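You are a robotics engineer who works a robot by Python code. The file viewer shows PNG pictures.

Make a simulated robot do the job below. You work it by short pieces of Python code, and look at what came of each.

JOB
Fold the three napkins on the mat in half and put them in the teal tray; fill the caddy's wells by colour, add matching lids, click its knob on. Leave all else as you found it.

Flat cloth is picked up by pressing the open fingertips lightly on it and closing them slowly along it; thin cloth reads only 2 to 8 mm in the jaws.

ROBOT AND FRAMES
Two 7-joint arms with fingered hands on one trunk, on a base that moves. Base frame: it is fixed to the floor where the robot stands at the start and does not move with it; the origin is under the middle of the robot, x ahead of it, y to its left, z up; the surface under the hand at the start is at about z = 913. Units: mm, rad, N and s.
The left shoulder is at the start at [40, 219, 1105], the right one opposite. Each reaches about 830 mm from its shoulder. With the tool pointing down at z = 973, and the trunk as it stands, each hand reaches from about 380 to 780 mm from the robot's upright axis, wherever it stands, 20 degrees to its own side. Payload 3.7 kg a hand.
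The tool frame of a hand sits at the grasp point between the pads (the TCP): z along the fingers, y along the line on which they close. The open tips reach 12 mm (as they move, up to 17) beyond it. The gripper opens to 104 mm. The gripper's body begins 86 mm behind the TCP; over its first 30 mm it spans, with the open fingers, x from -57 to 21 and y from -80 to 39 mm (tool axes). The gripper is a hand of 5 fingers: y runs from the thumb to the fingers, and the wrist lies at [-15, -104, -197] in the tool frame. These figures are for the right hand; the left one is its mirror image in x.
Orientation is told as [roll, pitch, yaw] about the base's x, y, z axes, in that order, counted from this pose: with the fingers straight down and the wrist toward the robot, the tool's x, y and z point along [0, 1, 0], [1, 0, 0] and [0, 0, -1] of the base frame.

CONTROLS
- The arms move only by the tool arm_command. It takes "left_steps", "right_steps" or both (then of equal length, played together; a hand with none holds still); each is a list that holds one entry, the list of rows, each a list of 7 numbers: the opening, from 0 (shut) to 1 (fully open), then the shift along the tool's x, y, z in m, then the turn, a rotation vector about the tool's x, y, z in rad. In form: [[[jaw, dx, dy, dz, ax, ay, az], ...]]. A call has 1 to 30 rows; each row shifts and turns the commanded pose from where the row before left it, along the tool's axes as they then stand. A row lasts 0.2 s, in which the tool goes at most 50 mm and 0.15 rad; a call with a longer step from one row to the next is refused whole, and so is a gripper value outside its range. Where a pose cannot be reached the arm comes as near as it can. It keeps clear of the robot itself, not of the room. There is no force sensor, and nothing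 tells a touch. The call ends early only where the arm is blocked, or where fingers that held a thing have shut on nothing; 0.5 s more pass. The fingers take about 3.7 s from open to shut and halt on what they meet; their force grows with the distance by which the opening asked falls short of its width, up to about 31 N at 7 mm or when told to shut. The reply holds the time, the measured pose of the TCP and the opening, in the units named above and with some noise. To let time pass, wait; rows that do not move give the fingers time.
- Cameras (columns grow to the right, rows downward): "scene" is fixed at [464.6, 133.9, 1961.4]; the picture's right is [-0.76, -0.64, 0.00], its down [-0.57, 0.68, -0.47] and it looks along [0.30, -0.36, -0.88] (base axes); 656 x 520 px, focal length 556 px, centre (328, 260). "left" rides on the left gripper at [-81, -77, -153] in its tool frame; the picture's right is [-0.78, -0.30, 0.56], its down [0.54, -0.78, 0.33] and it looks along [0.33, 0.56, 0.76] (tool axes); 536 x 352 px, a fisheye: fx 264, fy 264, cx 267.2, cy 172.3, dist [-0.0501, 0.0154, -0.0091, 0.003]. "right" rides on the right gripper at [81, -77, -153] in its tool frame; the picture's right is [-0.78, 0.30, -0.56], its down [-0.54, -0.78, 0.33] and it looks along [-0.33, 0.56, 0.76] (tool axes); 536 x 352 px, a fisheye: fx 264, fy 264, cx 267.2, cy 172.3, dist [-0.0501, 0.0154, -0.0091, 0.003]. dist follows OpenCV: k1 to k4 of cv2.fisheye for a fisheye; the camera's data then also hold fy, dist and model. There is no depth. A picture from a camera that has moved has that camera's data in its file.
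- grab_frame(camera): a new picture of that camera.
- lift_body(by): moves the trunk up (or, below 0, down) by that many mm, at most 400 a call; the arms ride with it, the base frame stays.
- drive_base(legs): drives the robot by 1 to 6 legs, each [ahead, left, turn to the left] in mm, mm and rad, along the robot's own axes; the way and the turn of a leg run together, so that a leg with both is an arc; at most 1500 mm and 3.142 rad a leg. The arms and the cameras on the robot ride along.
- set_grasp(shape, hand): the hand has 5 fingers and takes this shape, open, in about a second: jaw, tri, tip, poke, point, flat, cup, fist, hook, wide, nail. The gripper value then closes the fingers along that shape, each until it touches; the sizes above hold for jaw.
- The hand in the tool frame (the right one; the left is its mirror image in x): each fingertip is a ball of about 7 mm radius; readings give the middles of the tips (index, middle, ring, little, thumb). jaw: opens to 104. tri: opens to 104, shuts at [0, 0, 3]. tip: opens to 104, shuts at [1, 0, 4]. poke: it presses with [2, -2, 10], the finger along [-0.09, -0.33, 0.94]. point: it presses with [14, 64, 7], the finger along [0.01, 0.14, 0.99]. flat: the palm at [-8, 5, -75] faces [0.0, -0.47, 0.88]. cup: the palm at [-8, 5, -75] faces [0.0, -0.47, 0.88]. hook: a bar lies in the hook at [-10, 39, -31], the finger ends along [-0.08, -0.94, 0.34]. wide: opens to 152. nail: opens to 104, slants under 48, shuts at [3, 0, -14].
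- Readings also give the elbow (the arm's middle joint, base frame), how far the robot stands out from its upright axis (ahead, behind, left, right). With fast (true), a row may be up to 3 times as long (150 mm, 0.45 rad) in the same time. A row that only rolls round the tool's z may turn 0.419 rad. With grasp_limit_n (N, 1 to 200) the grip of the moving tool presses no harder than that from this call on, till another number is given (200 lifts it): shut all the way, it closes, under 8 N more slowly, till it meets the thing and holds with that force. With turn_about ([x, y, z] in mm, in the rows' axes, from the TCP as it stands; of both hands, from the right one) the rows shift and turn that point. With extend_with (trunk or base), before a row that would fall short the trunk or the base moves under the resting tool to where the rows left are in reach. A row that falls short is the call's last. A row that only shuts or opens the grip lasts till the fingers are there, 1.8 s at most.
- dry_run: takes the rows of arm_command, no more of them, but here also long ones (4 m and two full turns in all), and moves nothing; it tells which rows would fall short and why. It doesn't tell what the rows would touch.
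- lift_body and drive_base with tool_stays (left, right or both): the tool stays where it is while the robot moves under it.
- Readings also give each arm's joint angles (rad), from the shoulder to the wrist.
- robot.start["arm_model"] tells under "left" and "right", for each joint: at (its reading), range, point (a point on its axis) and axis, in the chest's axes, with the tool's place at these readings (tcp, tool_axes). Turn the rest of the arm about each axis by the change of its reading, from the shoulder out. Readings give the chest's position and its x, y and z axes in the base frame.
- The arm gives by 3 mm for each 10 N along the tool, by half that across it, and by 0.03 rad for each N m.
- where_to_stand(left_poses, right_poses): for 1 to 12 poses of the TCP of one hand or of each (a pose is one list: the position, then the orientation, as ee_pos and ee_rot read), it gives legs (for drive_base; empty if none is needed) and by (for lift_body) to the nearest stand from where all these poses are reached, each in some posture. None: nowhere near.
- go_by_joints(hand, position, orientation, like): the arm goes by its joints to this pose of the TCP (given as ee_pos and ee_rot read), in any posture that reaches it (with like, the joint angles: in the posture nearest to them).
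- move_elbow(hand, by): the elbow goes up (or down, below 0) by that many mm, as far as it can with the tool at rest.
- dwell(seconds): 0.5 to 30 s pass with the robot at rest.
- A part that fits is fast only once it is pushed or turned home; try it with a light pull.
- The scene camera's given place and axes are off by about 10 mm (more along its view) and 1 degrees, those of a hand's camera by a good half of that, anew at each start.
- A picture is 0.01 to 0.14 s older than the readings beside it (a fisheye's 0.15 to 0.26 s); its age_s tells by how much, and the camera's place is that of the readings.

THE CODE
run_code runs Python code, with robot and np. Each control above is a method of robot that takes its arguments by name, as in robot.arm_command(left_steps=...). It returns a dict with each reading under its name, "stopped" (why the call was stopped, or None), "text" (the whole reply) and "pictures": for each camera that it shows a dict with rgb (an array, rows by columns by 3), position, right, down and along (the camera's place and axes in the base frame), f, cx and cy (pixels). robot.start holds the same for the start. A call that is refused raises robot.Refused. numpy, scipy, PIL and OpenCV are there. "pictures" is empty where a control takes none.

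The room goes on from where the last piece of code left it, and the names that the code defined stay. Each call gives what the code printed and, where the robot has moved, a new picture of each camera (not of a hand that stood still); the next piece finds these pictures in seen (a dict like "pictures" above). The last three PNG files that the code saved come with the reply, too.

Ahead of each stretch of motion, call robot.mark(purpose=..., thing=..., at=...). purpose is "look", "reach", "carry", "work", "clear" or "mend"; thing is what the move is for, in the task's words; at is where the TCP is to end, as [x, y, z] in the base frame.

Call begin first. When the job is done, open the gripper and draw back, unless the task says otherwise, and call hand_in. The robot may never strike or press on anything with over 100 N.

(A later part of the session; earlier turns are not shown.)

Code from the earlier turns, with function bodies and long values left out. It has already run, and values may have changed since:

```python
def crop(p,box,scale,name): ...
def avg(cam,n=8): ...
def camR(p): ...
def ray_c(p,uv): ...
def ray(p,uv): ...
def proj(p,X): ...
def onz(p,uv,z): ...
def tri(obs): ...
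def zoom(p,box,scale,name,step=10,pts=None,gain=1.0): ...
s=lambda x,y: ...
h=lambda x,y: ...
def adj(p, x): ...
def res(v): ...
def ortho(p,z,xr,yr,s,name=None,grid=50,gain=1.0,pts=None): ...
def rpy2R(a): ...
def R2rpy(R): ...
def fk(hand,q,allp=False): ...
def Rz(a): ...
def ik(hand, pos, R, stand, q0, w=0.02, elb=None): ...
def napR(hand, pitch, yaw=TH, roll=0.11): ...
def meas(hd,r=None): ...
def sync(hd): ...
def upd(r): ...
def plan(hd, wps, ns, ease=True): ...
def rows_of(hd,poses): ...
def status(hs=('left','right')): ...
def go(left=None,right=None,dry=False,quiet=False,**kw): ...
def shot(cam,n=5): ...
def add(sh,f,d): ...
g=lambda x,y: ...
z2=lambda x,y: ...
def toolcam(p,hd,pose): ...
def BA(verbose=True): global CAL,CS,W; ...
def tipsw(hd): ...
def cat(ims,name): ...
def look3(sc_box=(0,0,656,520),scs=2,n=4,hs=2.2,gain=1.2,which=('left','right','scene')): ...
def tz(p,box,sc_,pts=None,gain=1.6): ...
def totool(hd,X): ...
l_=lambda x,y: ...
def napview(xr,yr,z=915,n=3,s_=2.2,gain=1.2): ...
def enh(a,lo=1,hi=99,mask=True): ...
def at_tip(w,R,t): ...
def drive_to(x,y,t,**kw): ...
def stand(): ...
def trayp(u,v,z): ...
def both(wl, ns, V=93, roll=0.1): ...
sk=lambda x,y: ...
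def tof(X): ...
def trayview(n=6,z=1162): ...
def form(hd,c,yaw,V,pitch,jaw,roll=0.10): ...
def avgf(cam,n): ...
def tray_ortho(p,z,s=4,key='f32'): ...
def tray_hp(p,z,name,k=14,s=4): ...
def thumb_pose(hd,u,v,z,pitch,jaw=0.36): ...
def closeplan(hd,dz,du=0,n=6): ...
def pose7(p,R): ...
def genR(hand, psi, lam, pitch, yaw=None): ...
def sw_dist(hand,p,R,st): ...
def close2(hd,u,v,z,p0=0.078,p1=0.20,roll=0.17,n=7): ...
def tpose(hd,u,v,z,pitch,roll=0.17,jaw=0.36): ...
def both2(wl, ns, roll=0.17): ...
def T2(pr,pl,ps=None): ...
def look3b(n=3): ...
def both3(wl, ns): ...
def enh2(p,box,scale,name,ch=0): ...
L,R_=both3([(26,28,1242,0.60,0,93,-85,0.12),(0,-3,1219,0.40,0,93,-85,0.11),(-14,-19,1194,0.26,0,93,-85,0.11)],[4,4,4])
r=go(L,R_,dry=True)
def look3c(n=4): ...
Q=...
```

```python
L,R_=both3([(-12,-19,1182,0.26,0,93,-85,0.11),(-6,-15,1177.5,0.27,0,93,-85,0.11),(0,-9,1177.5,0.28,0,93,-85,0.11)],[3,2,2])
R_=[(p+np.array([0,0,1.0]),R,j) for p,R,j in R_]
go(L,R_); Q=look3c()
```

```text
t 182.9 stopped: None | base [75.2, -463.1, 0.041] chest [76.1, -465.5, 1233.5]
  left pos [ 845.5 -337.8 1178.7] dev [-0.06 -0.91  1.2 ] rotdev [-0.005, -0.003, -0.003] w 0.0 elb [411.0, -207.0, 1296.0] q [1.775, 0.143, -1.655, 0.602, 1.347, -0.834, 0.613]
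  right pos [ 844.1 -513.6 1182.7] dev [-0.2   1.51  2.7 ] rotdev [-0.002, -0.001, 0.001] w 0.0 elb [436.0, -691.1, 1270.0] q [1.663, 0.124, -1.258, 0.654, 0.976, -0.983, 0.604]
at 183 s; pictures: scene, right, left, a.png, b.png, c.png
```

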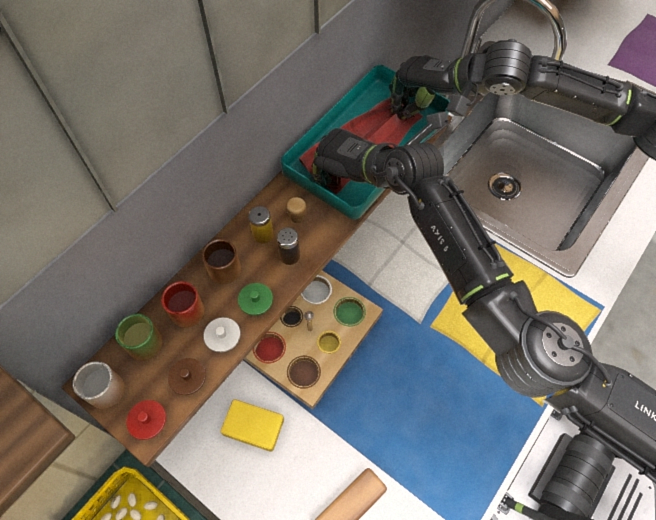

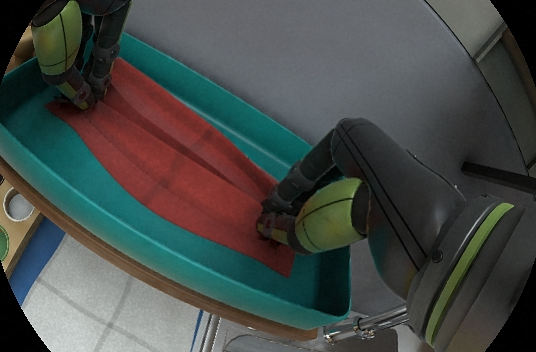

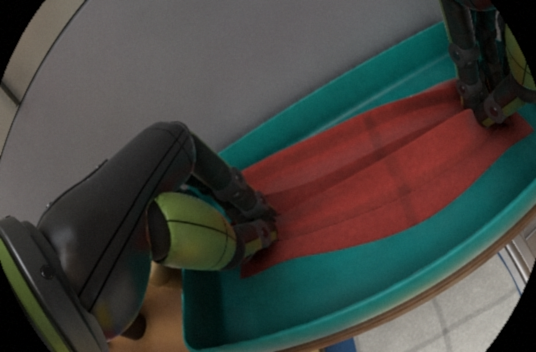

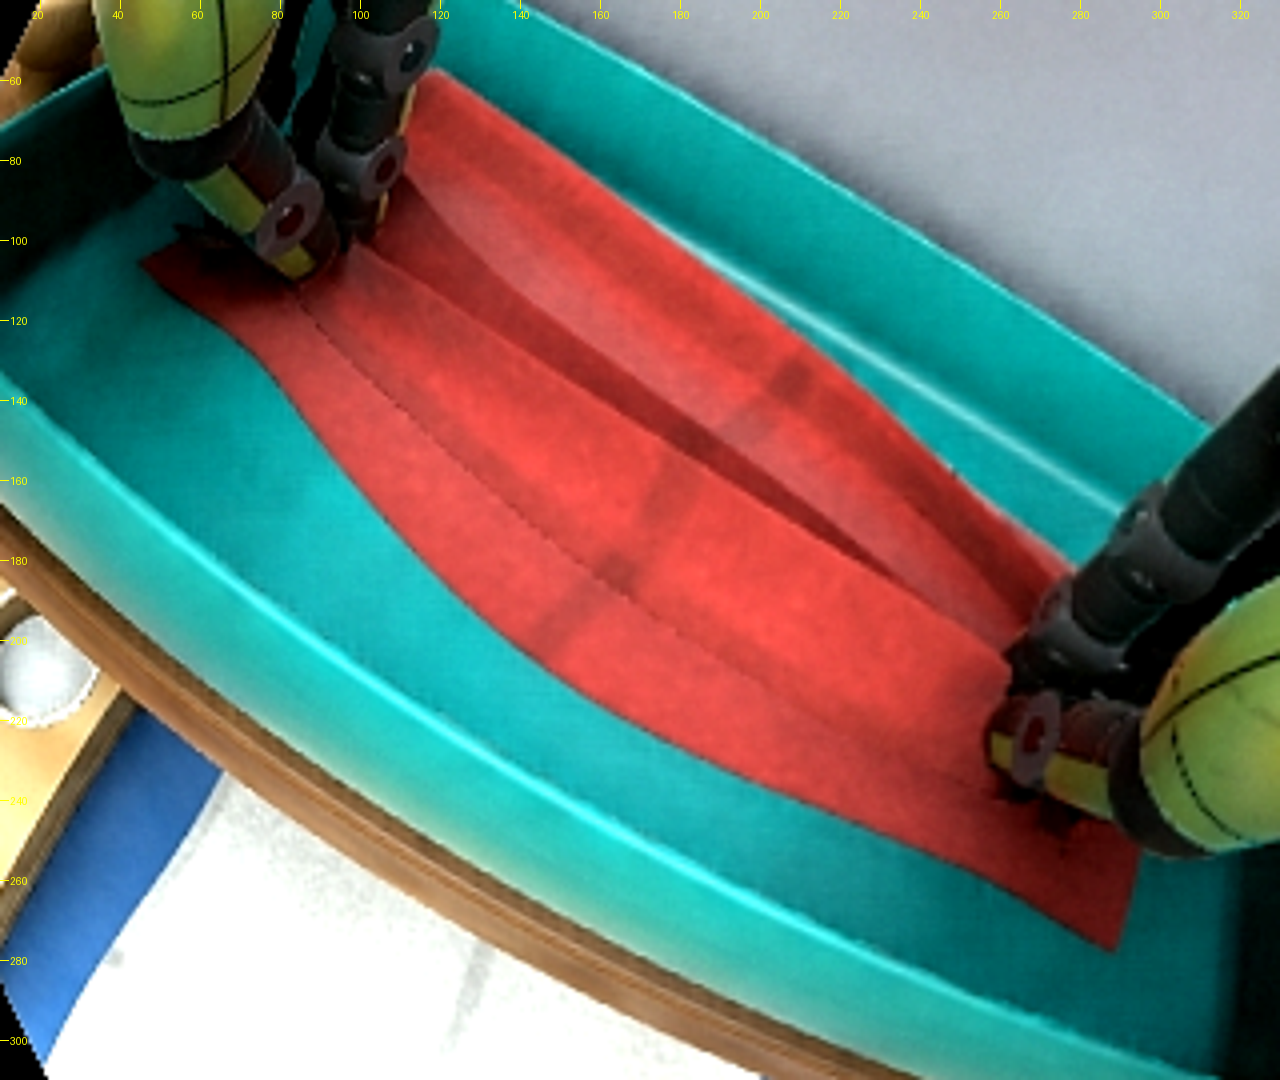

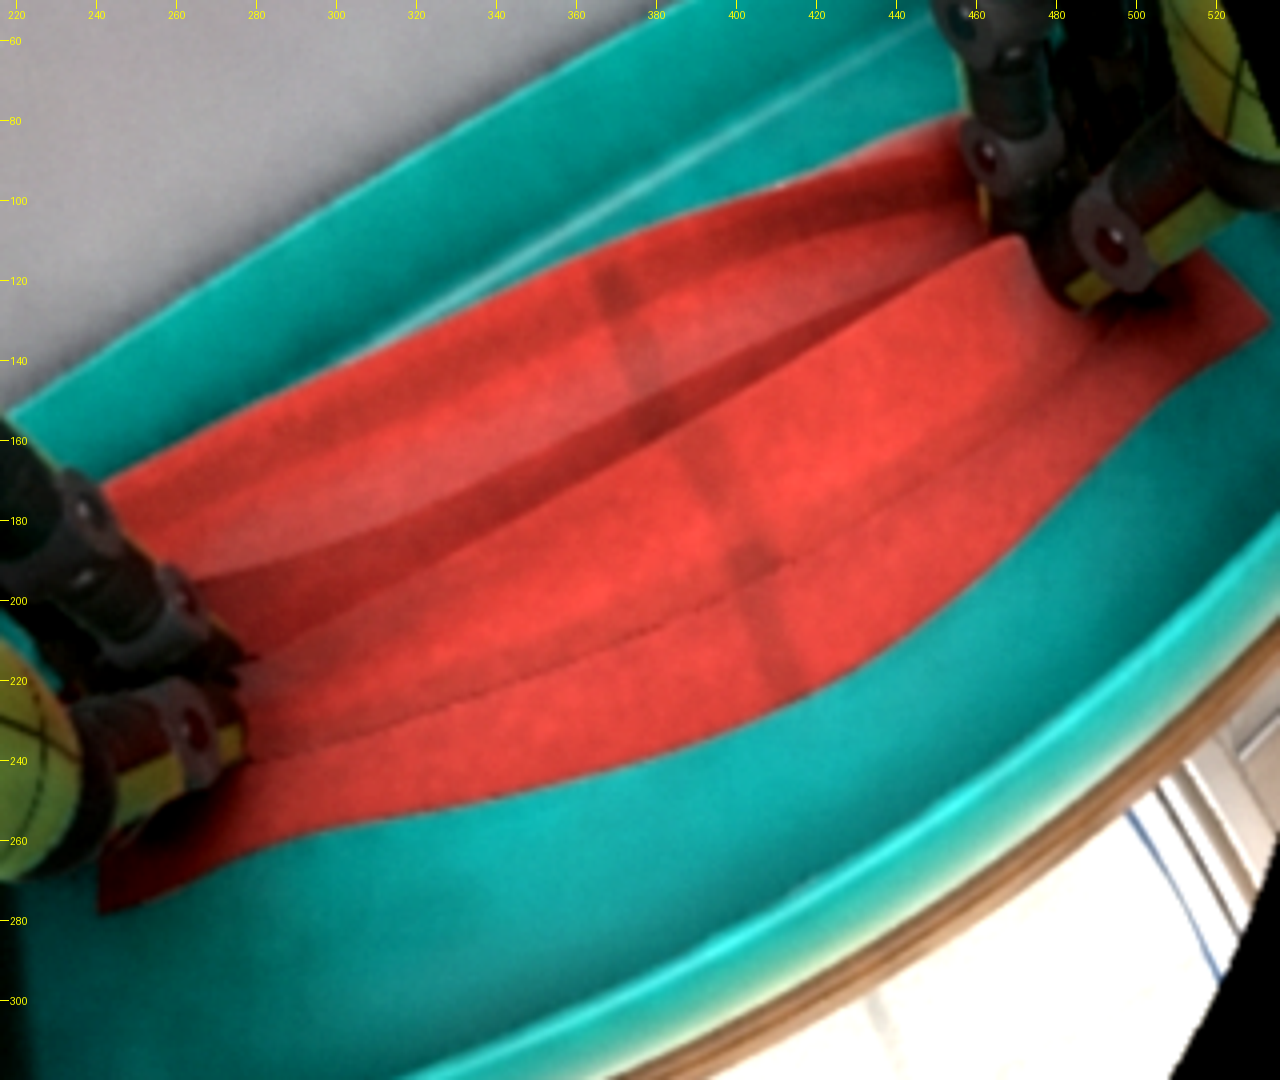

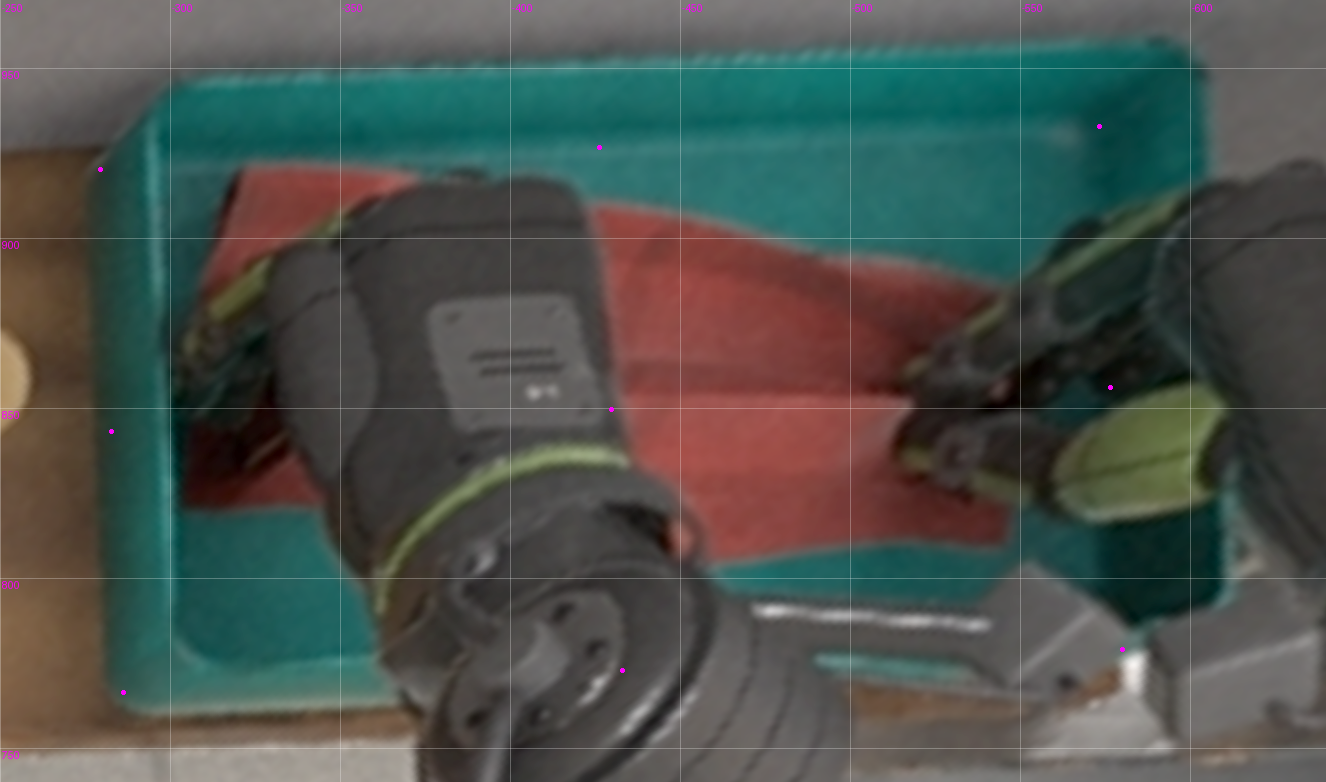

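```python
robot.mark(purpose='mend',thing='red napkin',at=trayp(-39,4,1177).tolist())
L,R_=both3([(-41,-38,1176.5,0.2,0,90,-88,0.11)],[9])
R_=[(p+np.array([0,0,0.5]),R,j) for p,R,j in R_]
go(L,R_); Q=look3c()
```

```text
t 185.2 stopped: None | base [75.2, -463.1, 0.041] chest [75.9, -465.4, 1233.6]
  left pos [ 803.6 -341.8 1177.4] dev [-1.13 -0.13  0.9 ] rotdev [-0.004, -0.001, -0.0] w 0.0 elb [400.9, -171.0, 1313.9] q [1.84, 0.26, -1.719, 0.878, 1.358, -0.937, 0.773]
  right pos [ 815.5 -517.8 1181.8] dev [0.04 1.57 3.3 ] rotdev [0.002, -0.011, 0.002] w 0.0 elb [434.0, -716.0, 1267.9] q [1.658, 0.202, -1.25, 0.826, 0.988, -1.108, 0.667]
at 185 s; pictures: scene, right, left, a.png, b.png, c.png
```

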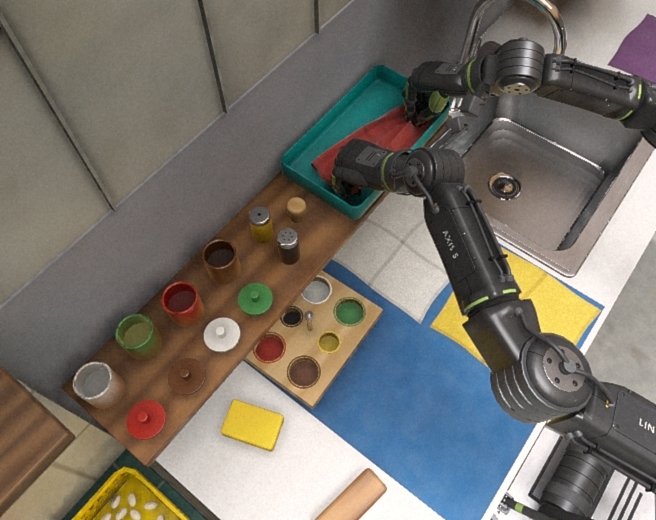

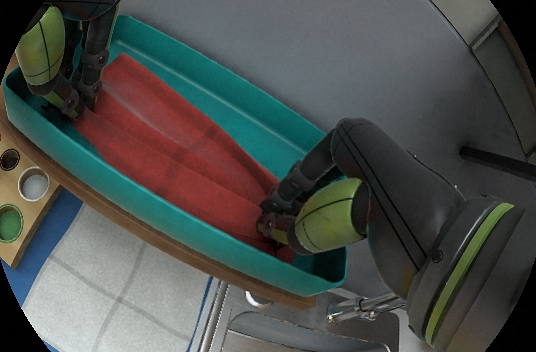

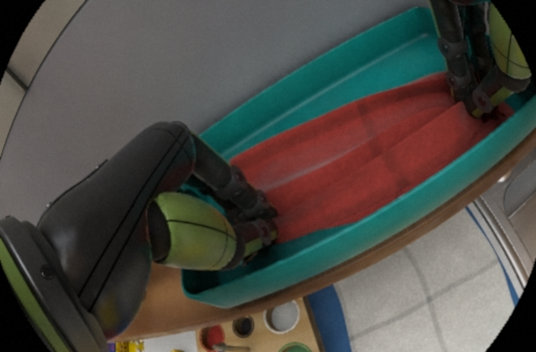

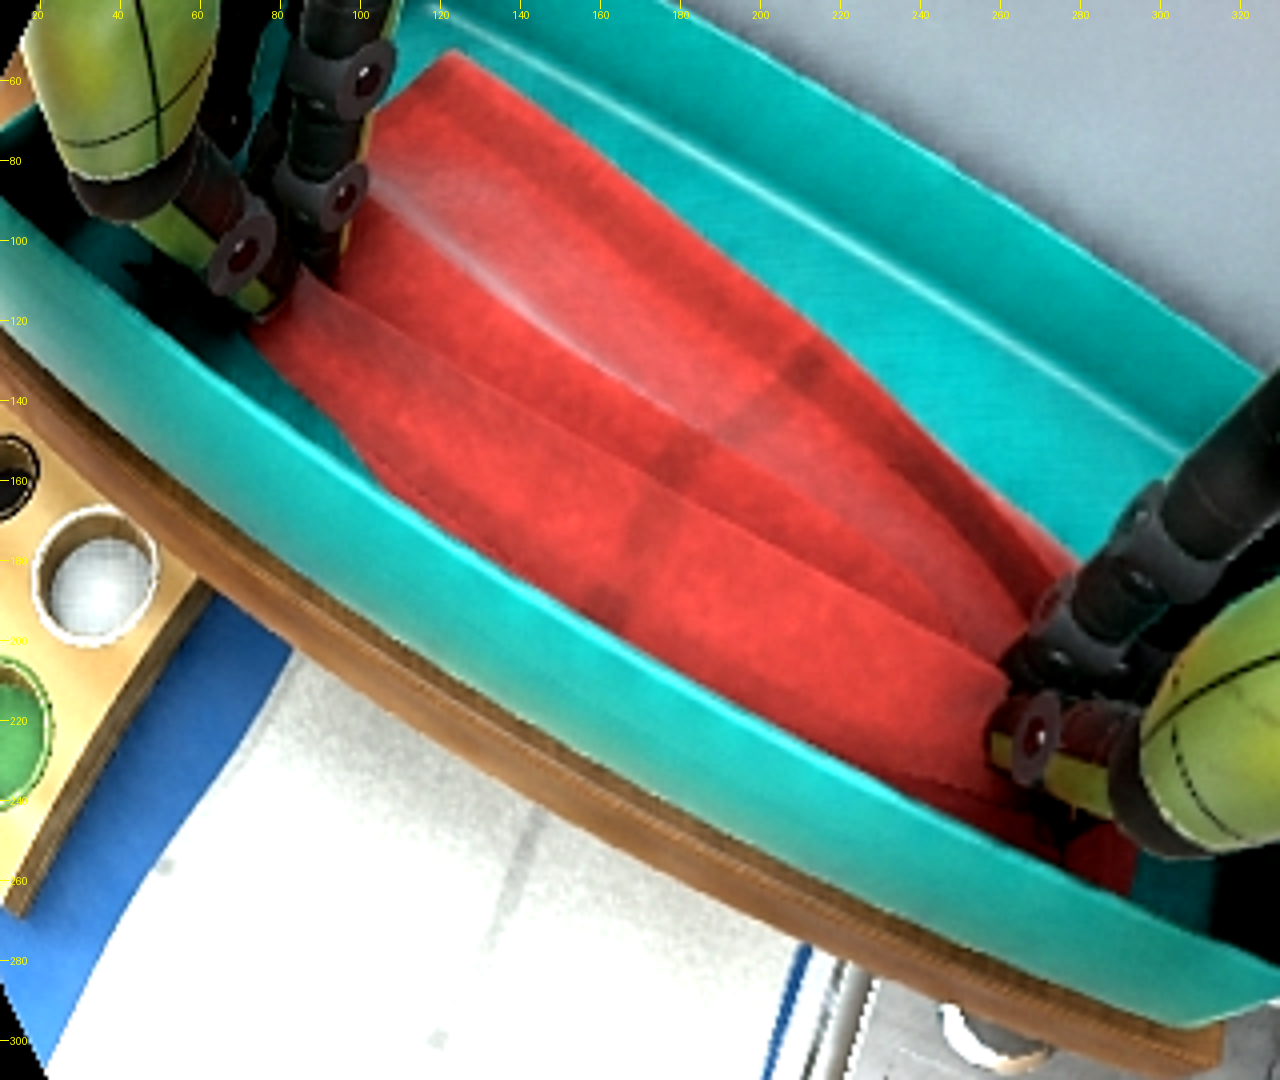

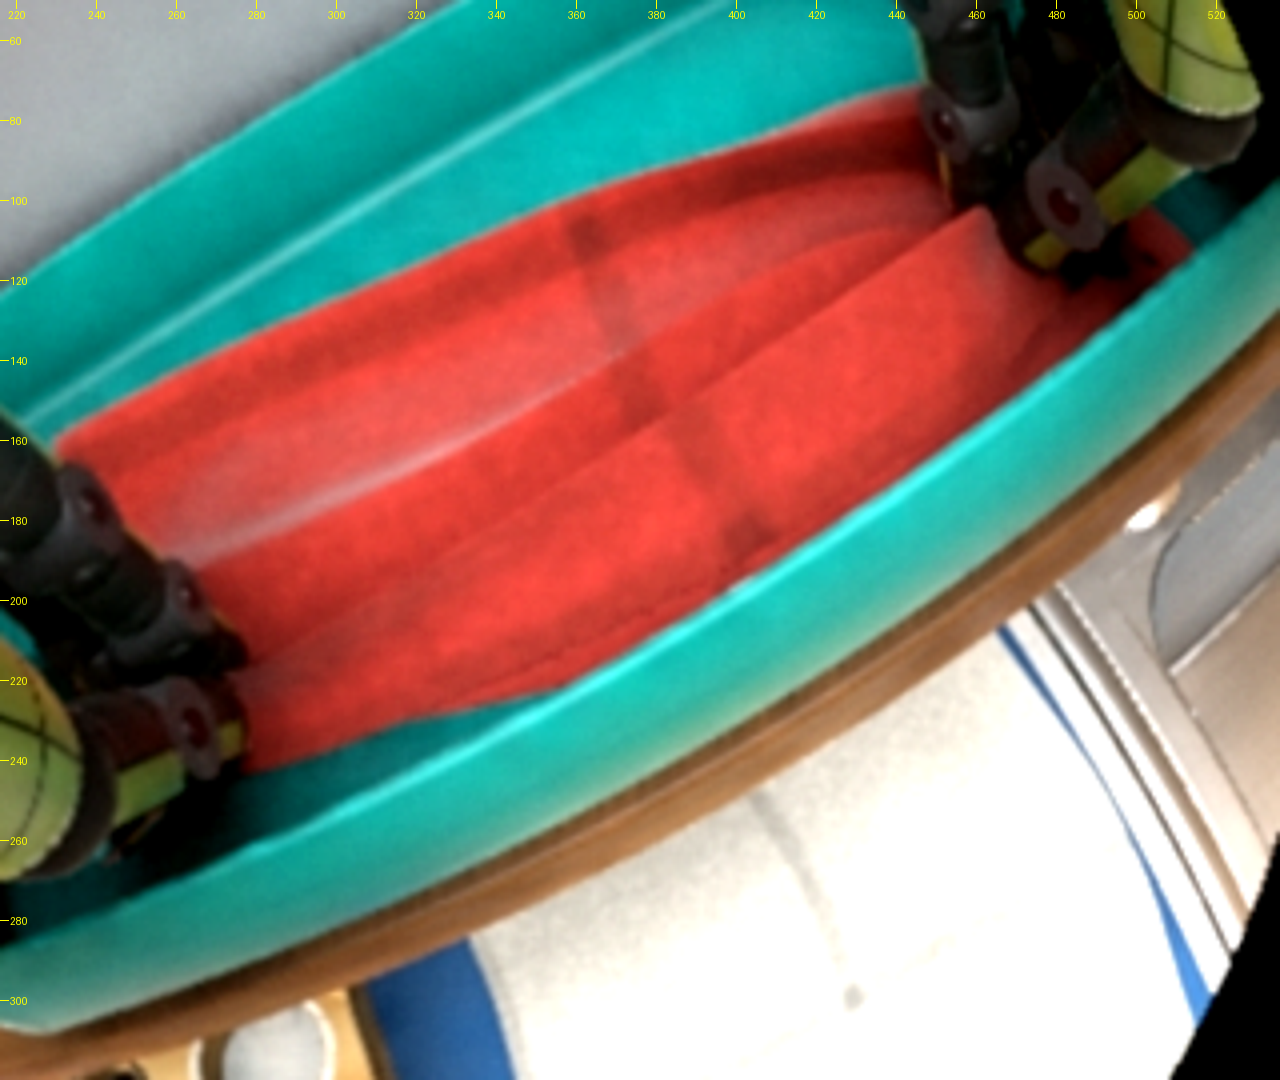

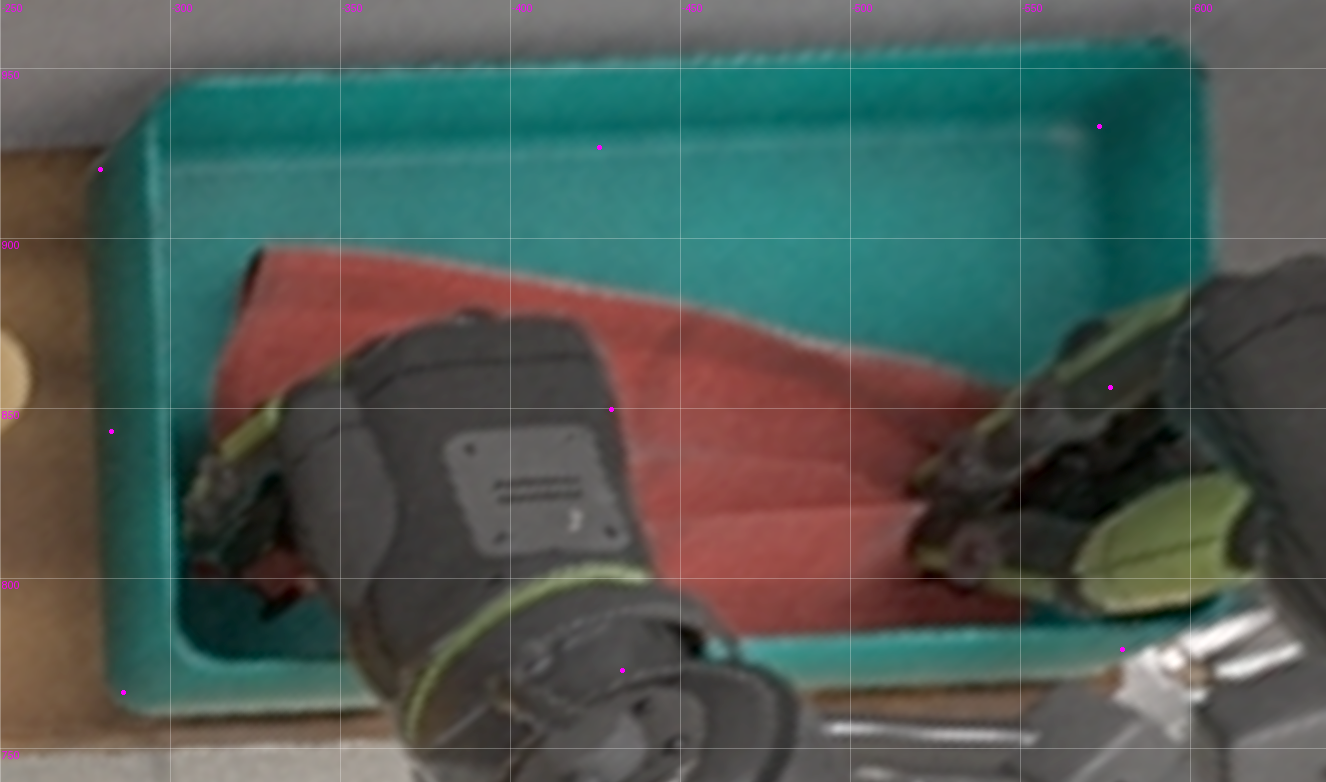

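```python
robot.mark(purpose='work',thing='red napkin',at=trayp(58,2,1240).tolist())
def side(hd,wl,ns,roll=0.11):
    return plan(hd,[(trayp(w[0],w[1],w[2]),genR(hd,0,-roll,w[3]),w[4] if len(w)>4 else 0) for w in wl],ns)
ns=[4,4,4,4]
L=side('left',[(-26,91,1236,0.34),(8,92,1272,0.54),(40,92,1268,0.70),(56,92,1246,0.78)],ns)
R_=side('right',[(-24,-87,1242,0.34),(8,-86,1278,0.54),(40,-86,1256,0.70),(58,-86,1232,0.78)],ns)
r=go(L,R_,dry=True)
if 'every row' in r['text']:
    go(L,R_); Q=look3b()
```

```text
left 16 rows, max step 20.3 0.053
right 16 rows, max step 21.6 0.053
every row is in reach
left fingertips at the last pose, as now bent (base frame): [[910.0, -341.0, 1248.0], [907.0, -325.0, 1246.0], [902.0, -307.0, 1244.0], [895.0, -292.0, 1252.0], [901.0, -336.0, 1242.0]]
right fingertips at the last pose, as now bent (base frame): [[916.0, -510.0, 1232.0], [917.0, -523.0, 1230.0], [914.0, -541.0, 1230.0], [909.0, -557.0, 1239.0], [907.0, -513.0, 1224.0]]
t 189.0 stopped: None | base [75.2, -463.1, 0.041] chest [76.7, -465.6, 1233.3]
  left pos [ 901.7 -335.8 1247. ] dev [ 0.15 -0.35  1.  ] rotdev [-0.003, 0.002, -0.006] w 0.0 elb [411.0, -201.0, 1295.9] q [1.78, 0.161, -1.796, 0.656, 0.735, -0.429, 1.211]
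  right pos [ 912.  -511.8 1233.8] dev [0.72 1.4  1.8 ] rotdev [-0.001, -0.004, -0.001] w 0.0 elb [436.9, -685.0, 1252.3] q [1.611, 0.108, -1.311, 0.607, 0.463, -0.506, 0.977]
at 189 s; pictures: scene, right, left, a.png, b.png, c.png
```

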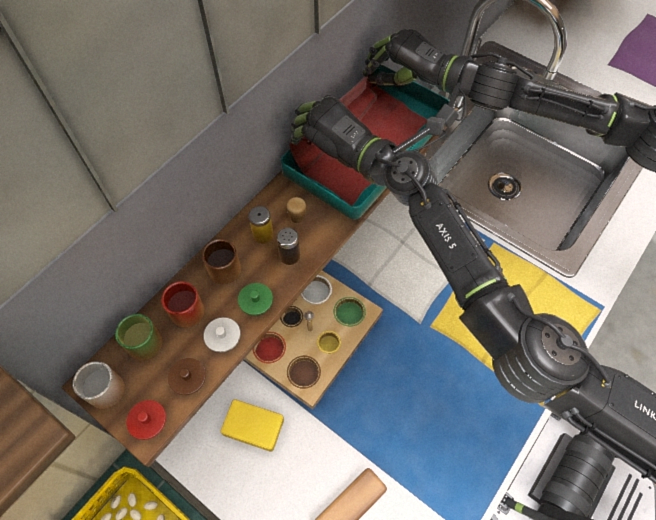

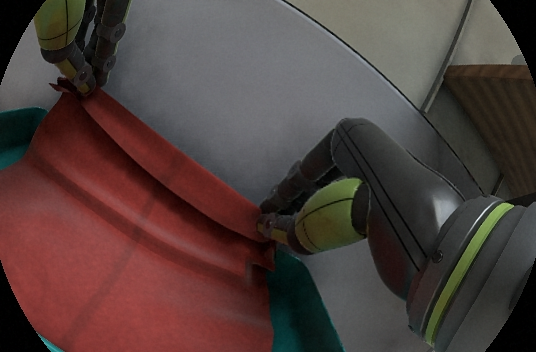

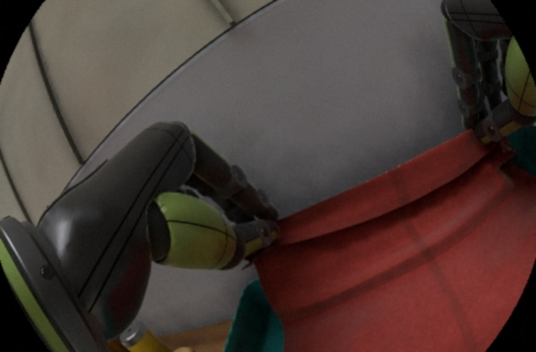

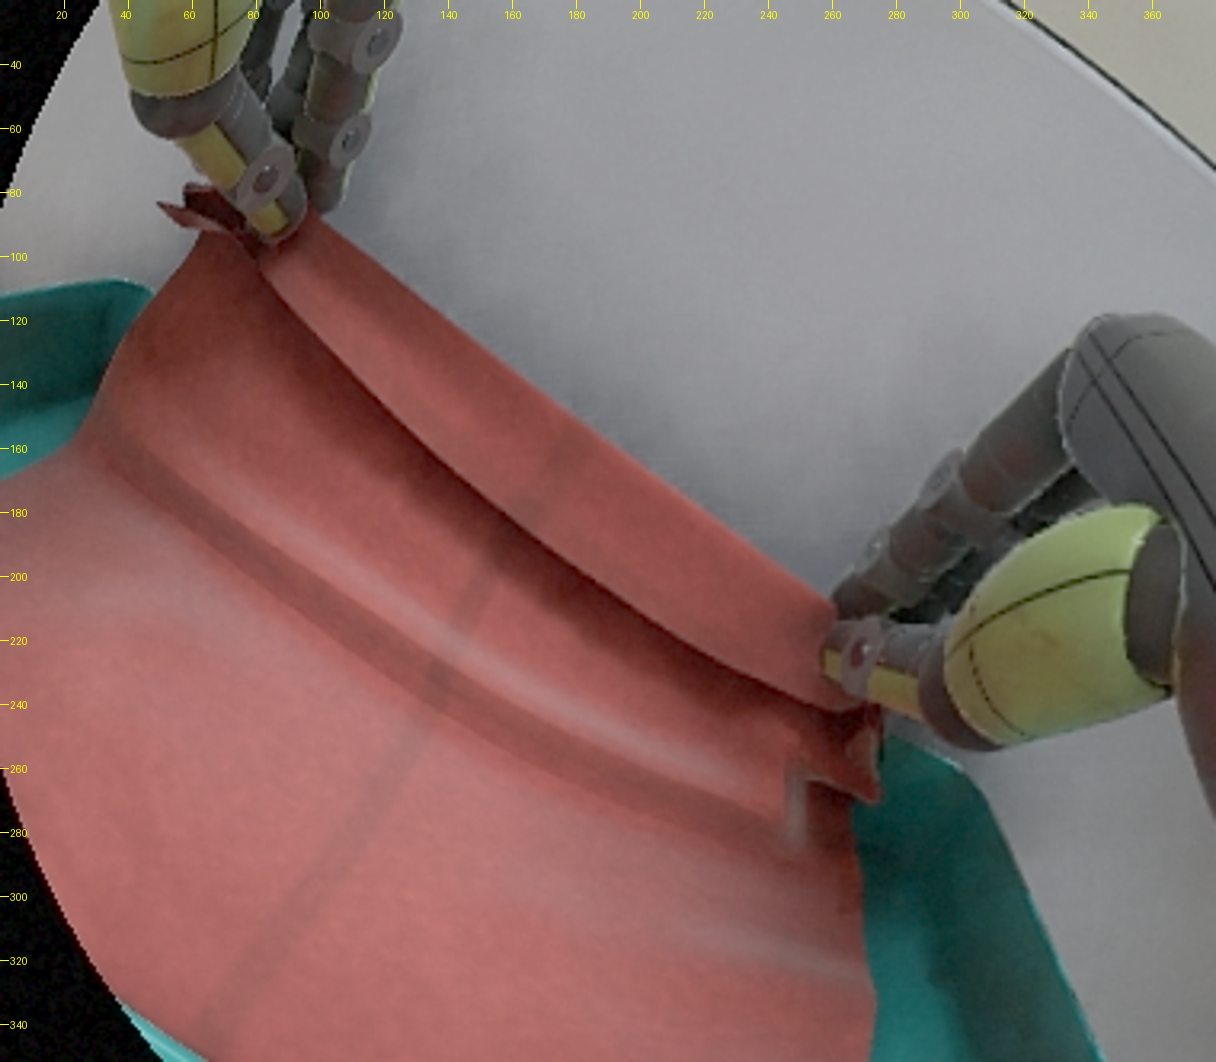

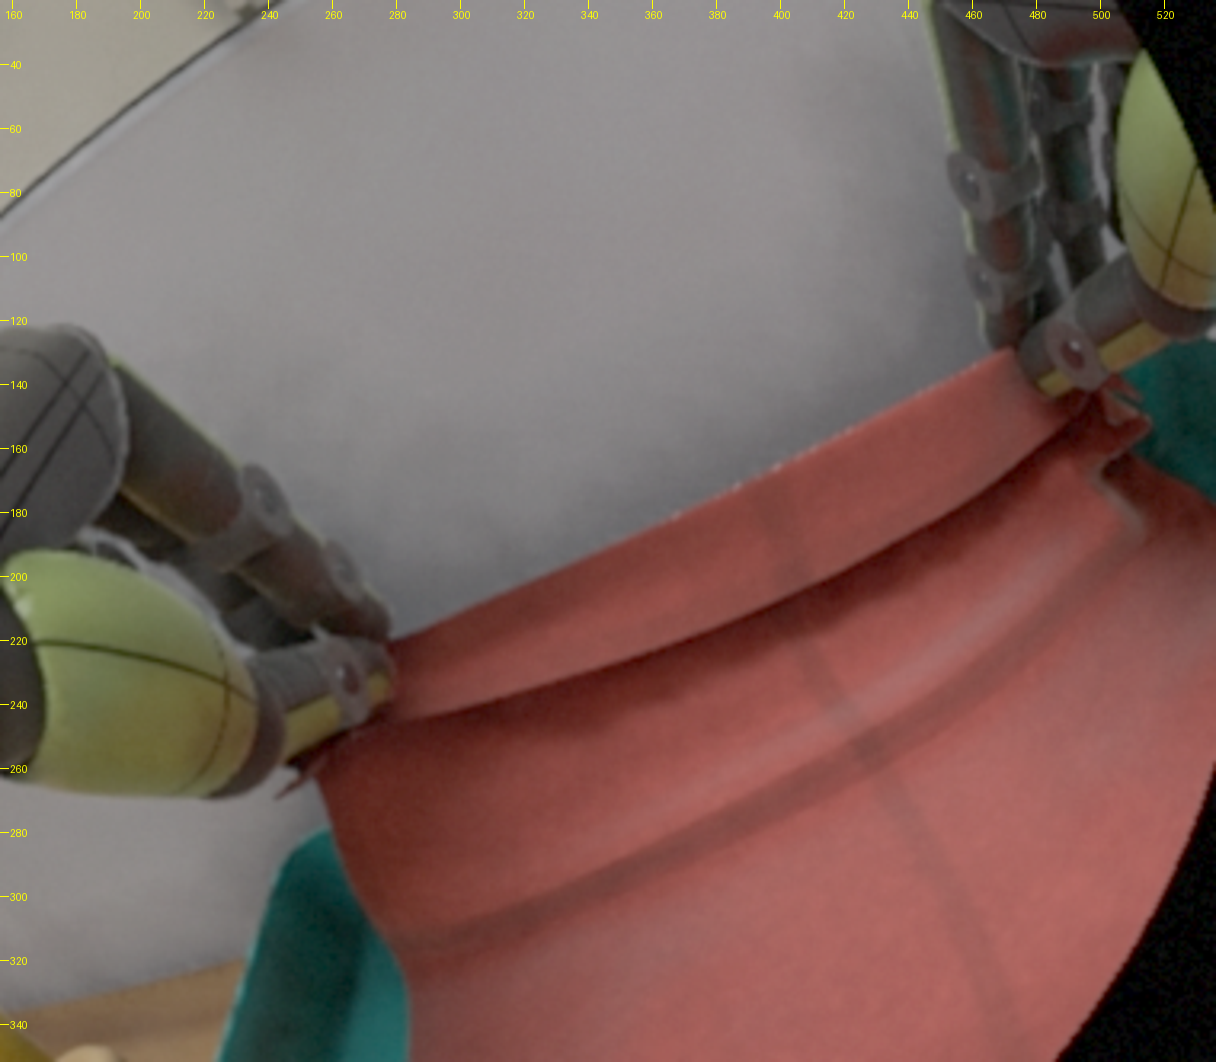

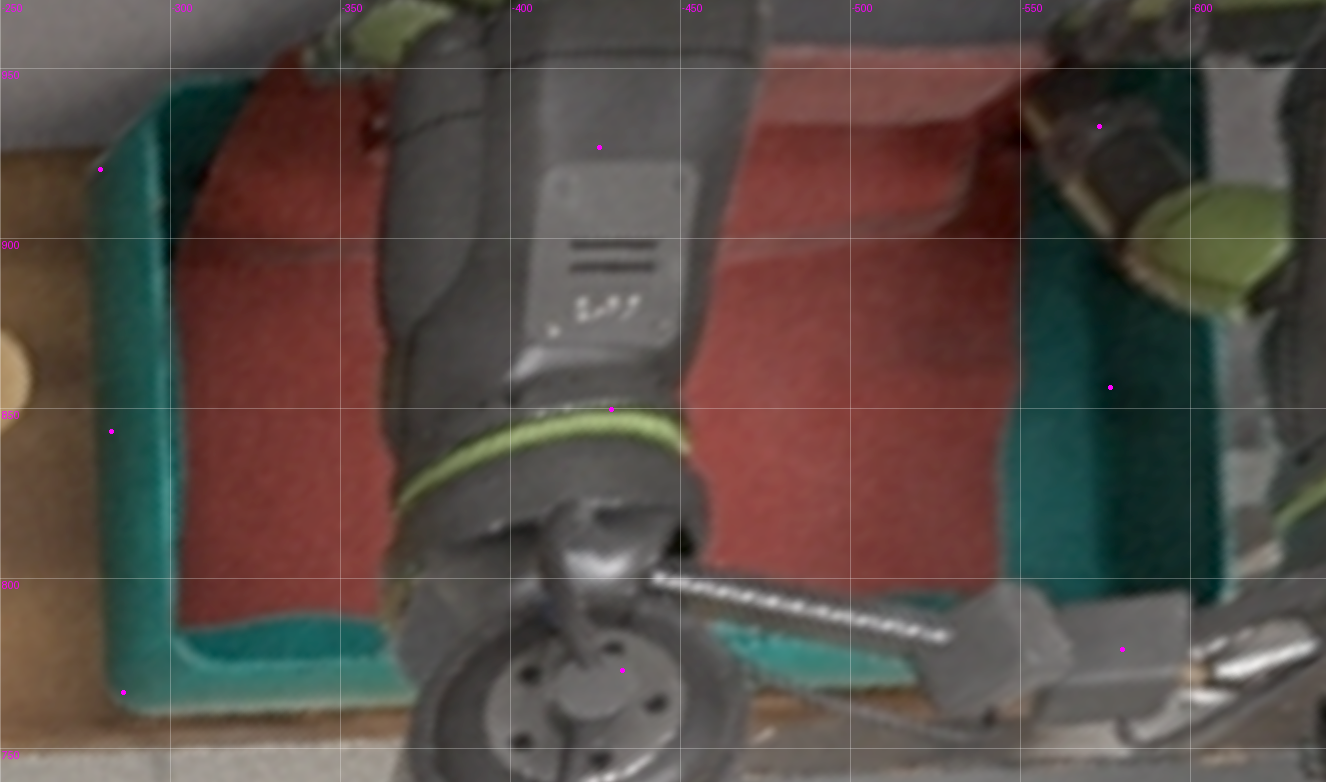

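```python
Q={c:shot(c,6) for c in('scene','right','left')}
for nm,a,b in(('cross',(135.6,232.5),(426.6,254.4)),('band',(142,221),(420,242)),('flap',(164,184.5),(408,203)),('apex',(181,155),(394,168))):
    X=T2(a,b); print(nm,tof(X[0]),X[1])
print(tof(onz(Q['right'],(61,351),1163)),tof(onz(Q['right'],(135.6,232.5),1163)))
ims=[ortho(Q[c],1163,(760,940),(-590,-280),2.3,'im',gain=1.4,grid=0,pts=[trayp(u,v,0) for u in(-77,-60,-40,-20,0,20,40,60,77) for v in(-147,-100,0,100,147)]) for c in('left','right')]
cat(ims,'a.png')
enh2(Q['right'],(0,60,330,352),4.0,'b.png')
```

```text
cross [  40.27   -1.7  1172.99] [array([-2.7,  1.6]), array([ 0.3, -3.4])]
band [  50.52   -1.85 1178.27] [array([-2.5,  1.5]), array([ 0.2, -3.2])]
flap [  53.82   -4.62 1212.05] [array([-3.1,  1.8]), array([ 0.1, -3.8])]
apex [  59.85   -5.96 1236.44] [array([-1.5,  1. ]), array([-0.1, -2. ])]
[ -66.69    3.13 1163.  ] [  57.71   -1.52 1163.  ]
at 189 s; pictures: a.png, b.png
```

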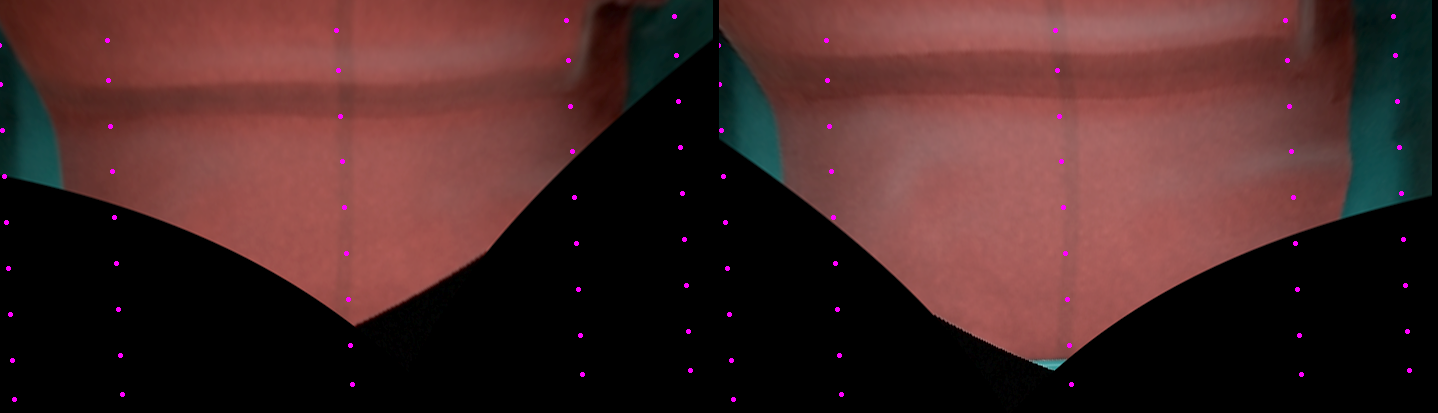

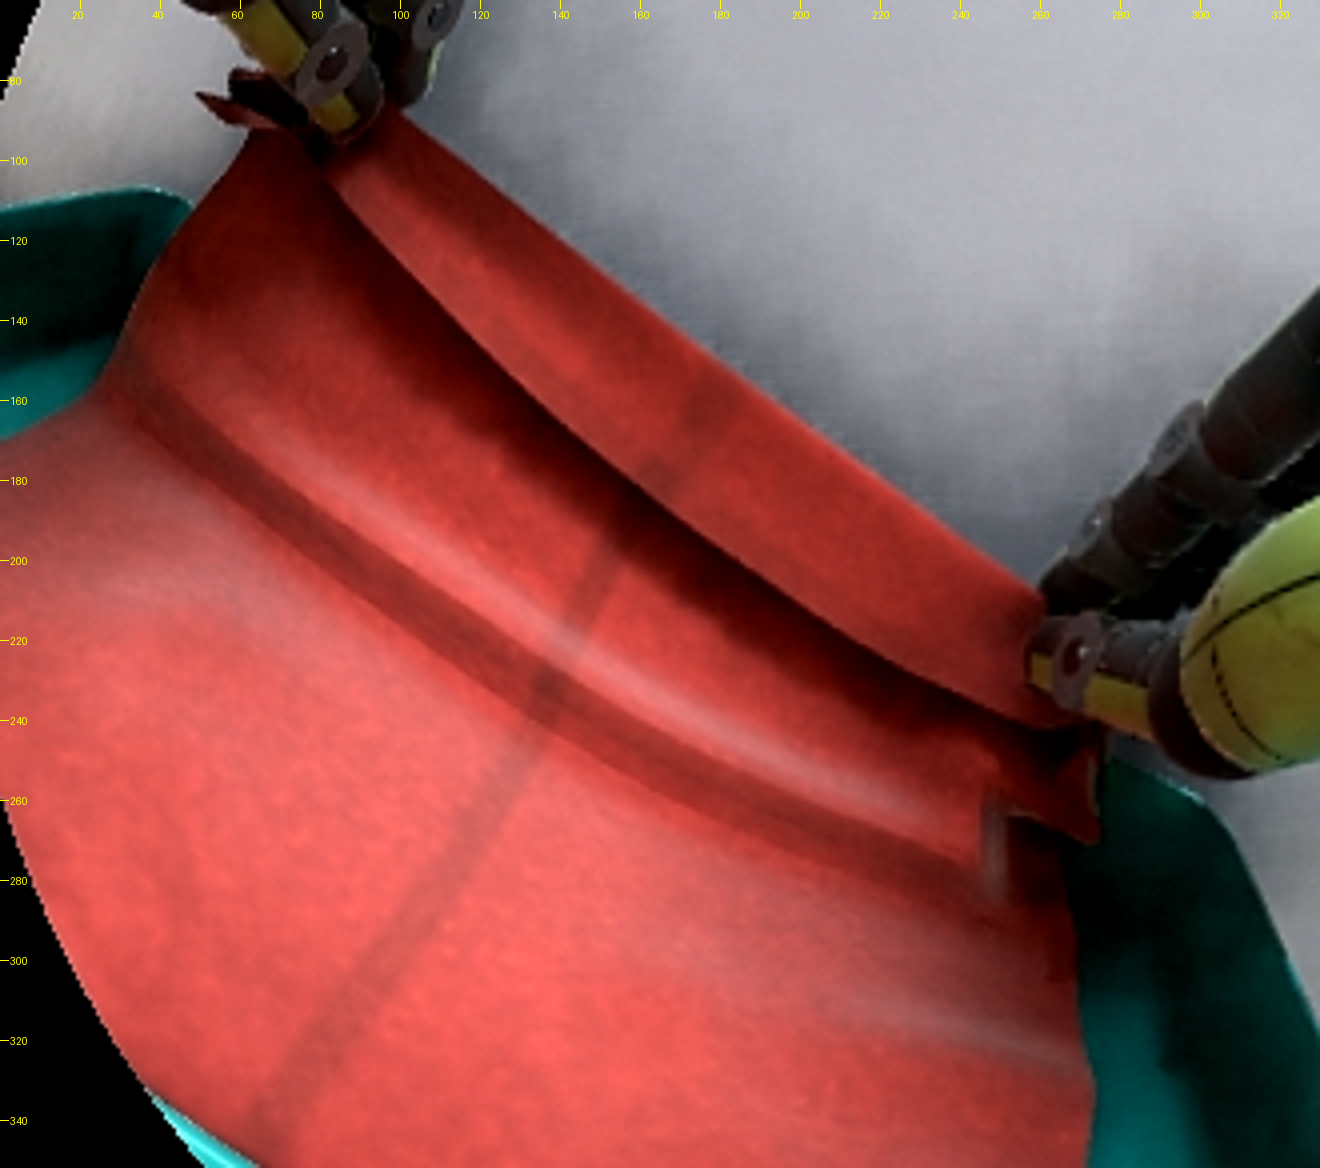

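```python
L=side('left',[(56,92,1264,0.76)],[4]); R_=side('right',[(60,-86,1260,0.76)],[4])
go(L,R_)
Q={c:shot(c,4) for c in('scene','right','left')}
enh2(Q['right'],(0,60,330,352),3.8,'a.png'); enh2(Q['left'],(206,60,536,352),3.8,'b.png')
ortho(Q['scene'],1162,(740,970),(-640,-250),3.4,'c.png',gain=1.3,pts=[trayp(u,v,0) for u in(-77,0,77) for v in(-147,0,147)]);
```

```text
t 190.2 stopped: None | base [75.2, -463.1, 0.041] chest [76.7, -465.4, 1233.3]
  left pos [ 902.6 -335.2 1264.4] dev [1.05 0.25 0.4 ] rotdev [-0.001, -0.004, 0.002] w 0.0 elb [410.0, -211.1, 1303.1] q [1.805, 0.131, -1.784, 0.592, 0.869, -0.438, 1.073]
  right pos [ 915.  -511.7 1261.4] dev [1.72 1.41 1.4 ] rotdev [-0.003, -0.003, 0.001] w 0.0 elb [434.9, -666.2, 1273.2] q [1.674, 0.047, -1.285, 0.471, 0.639, -0.496, 0.785]
at 190 s; pictures: scene, right, left, a.png, b.png, c.png
```

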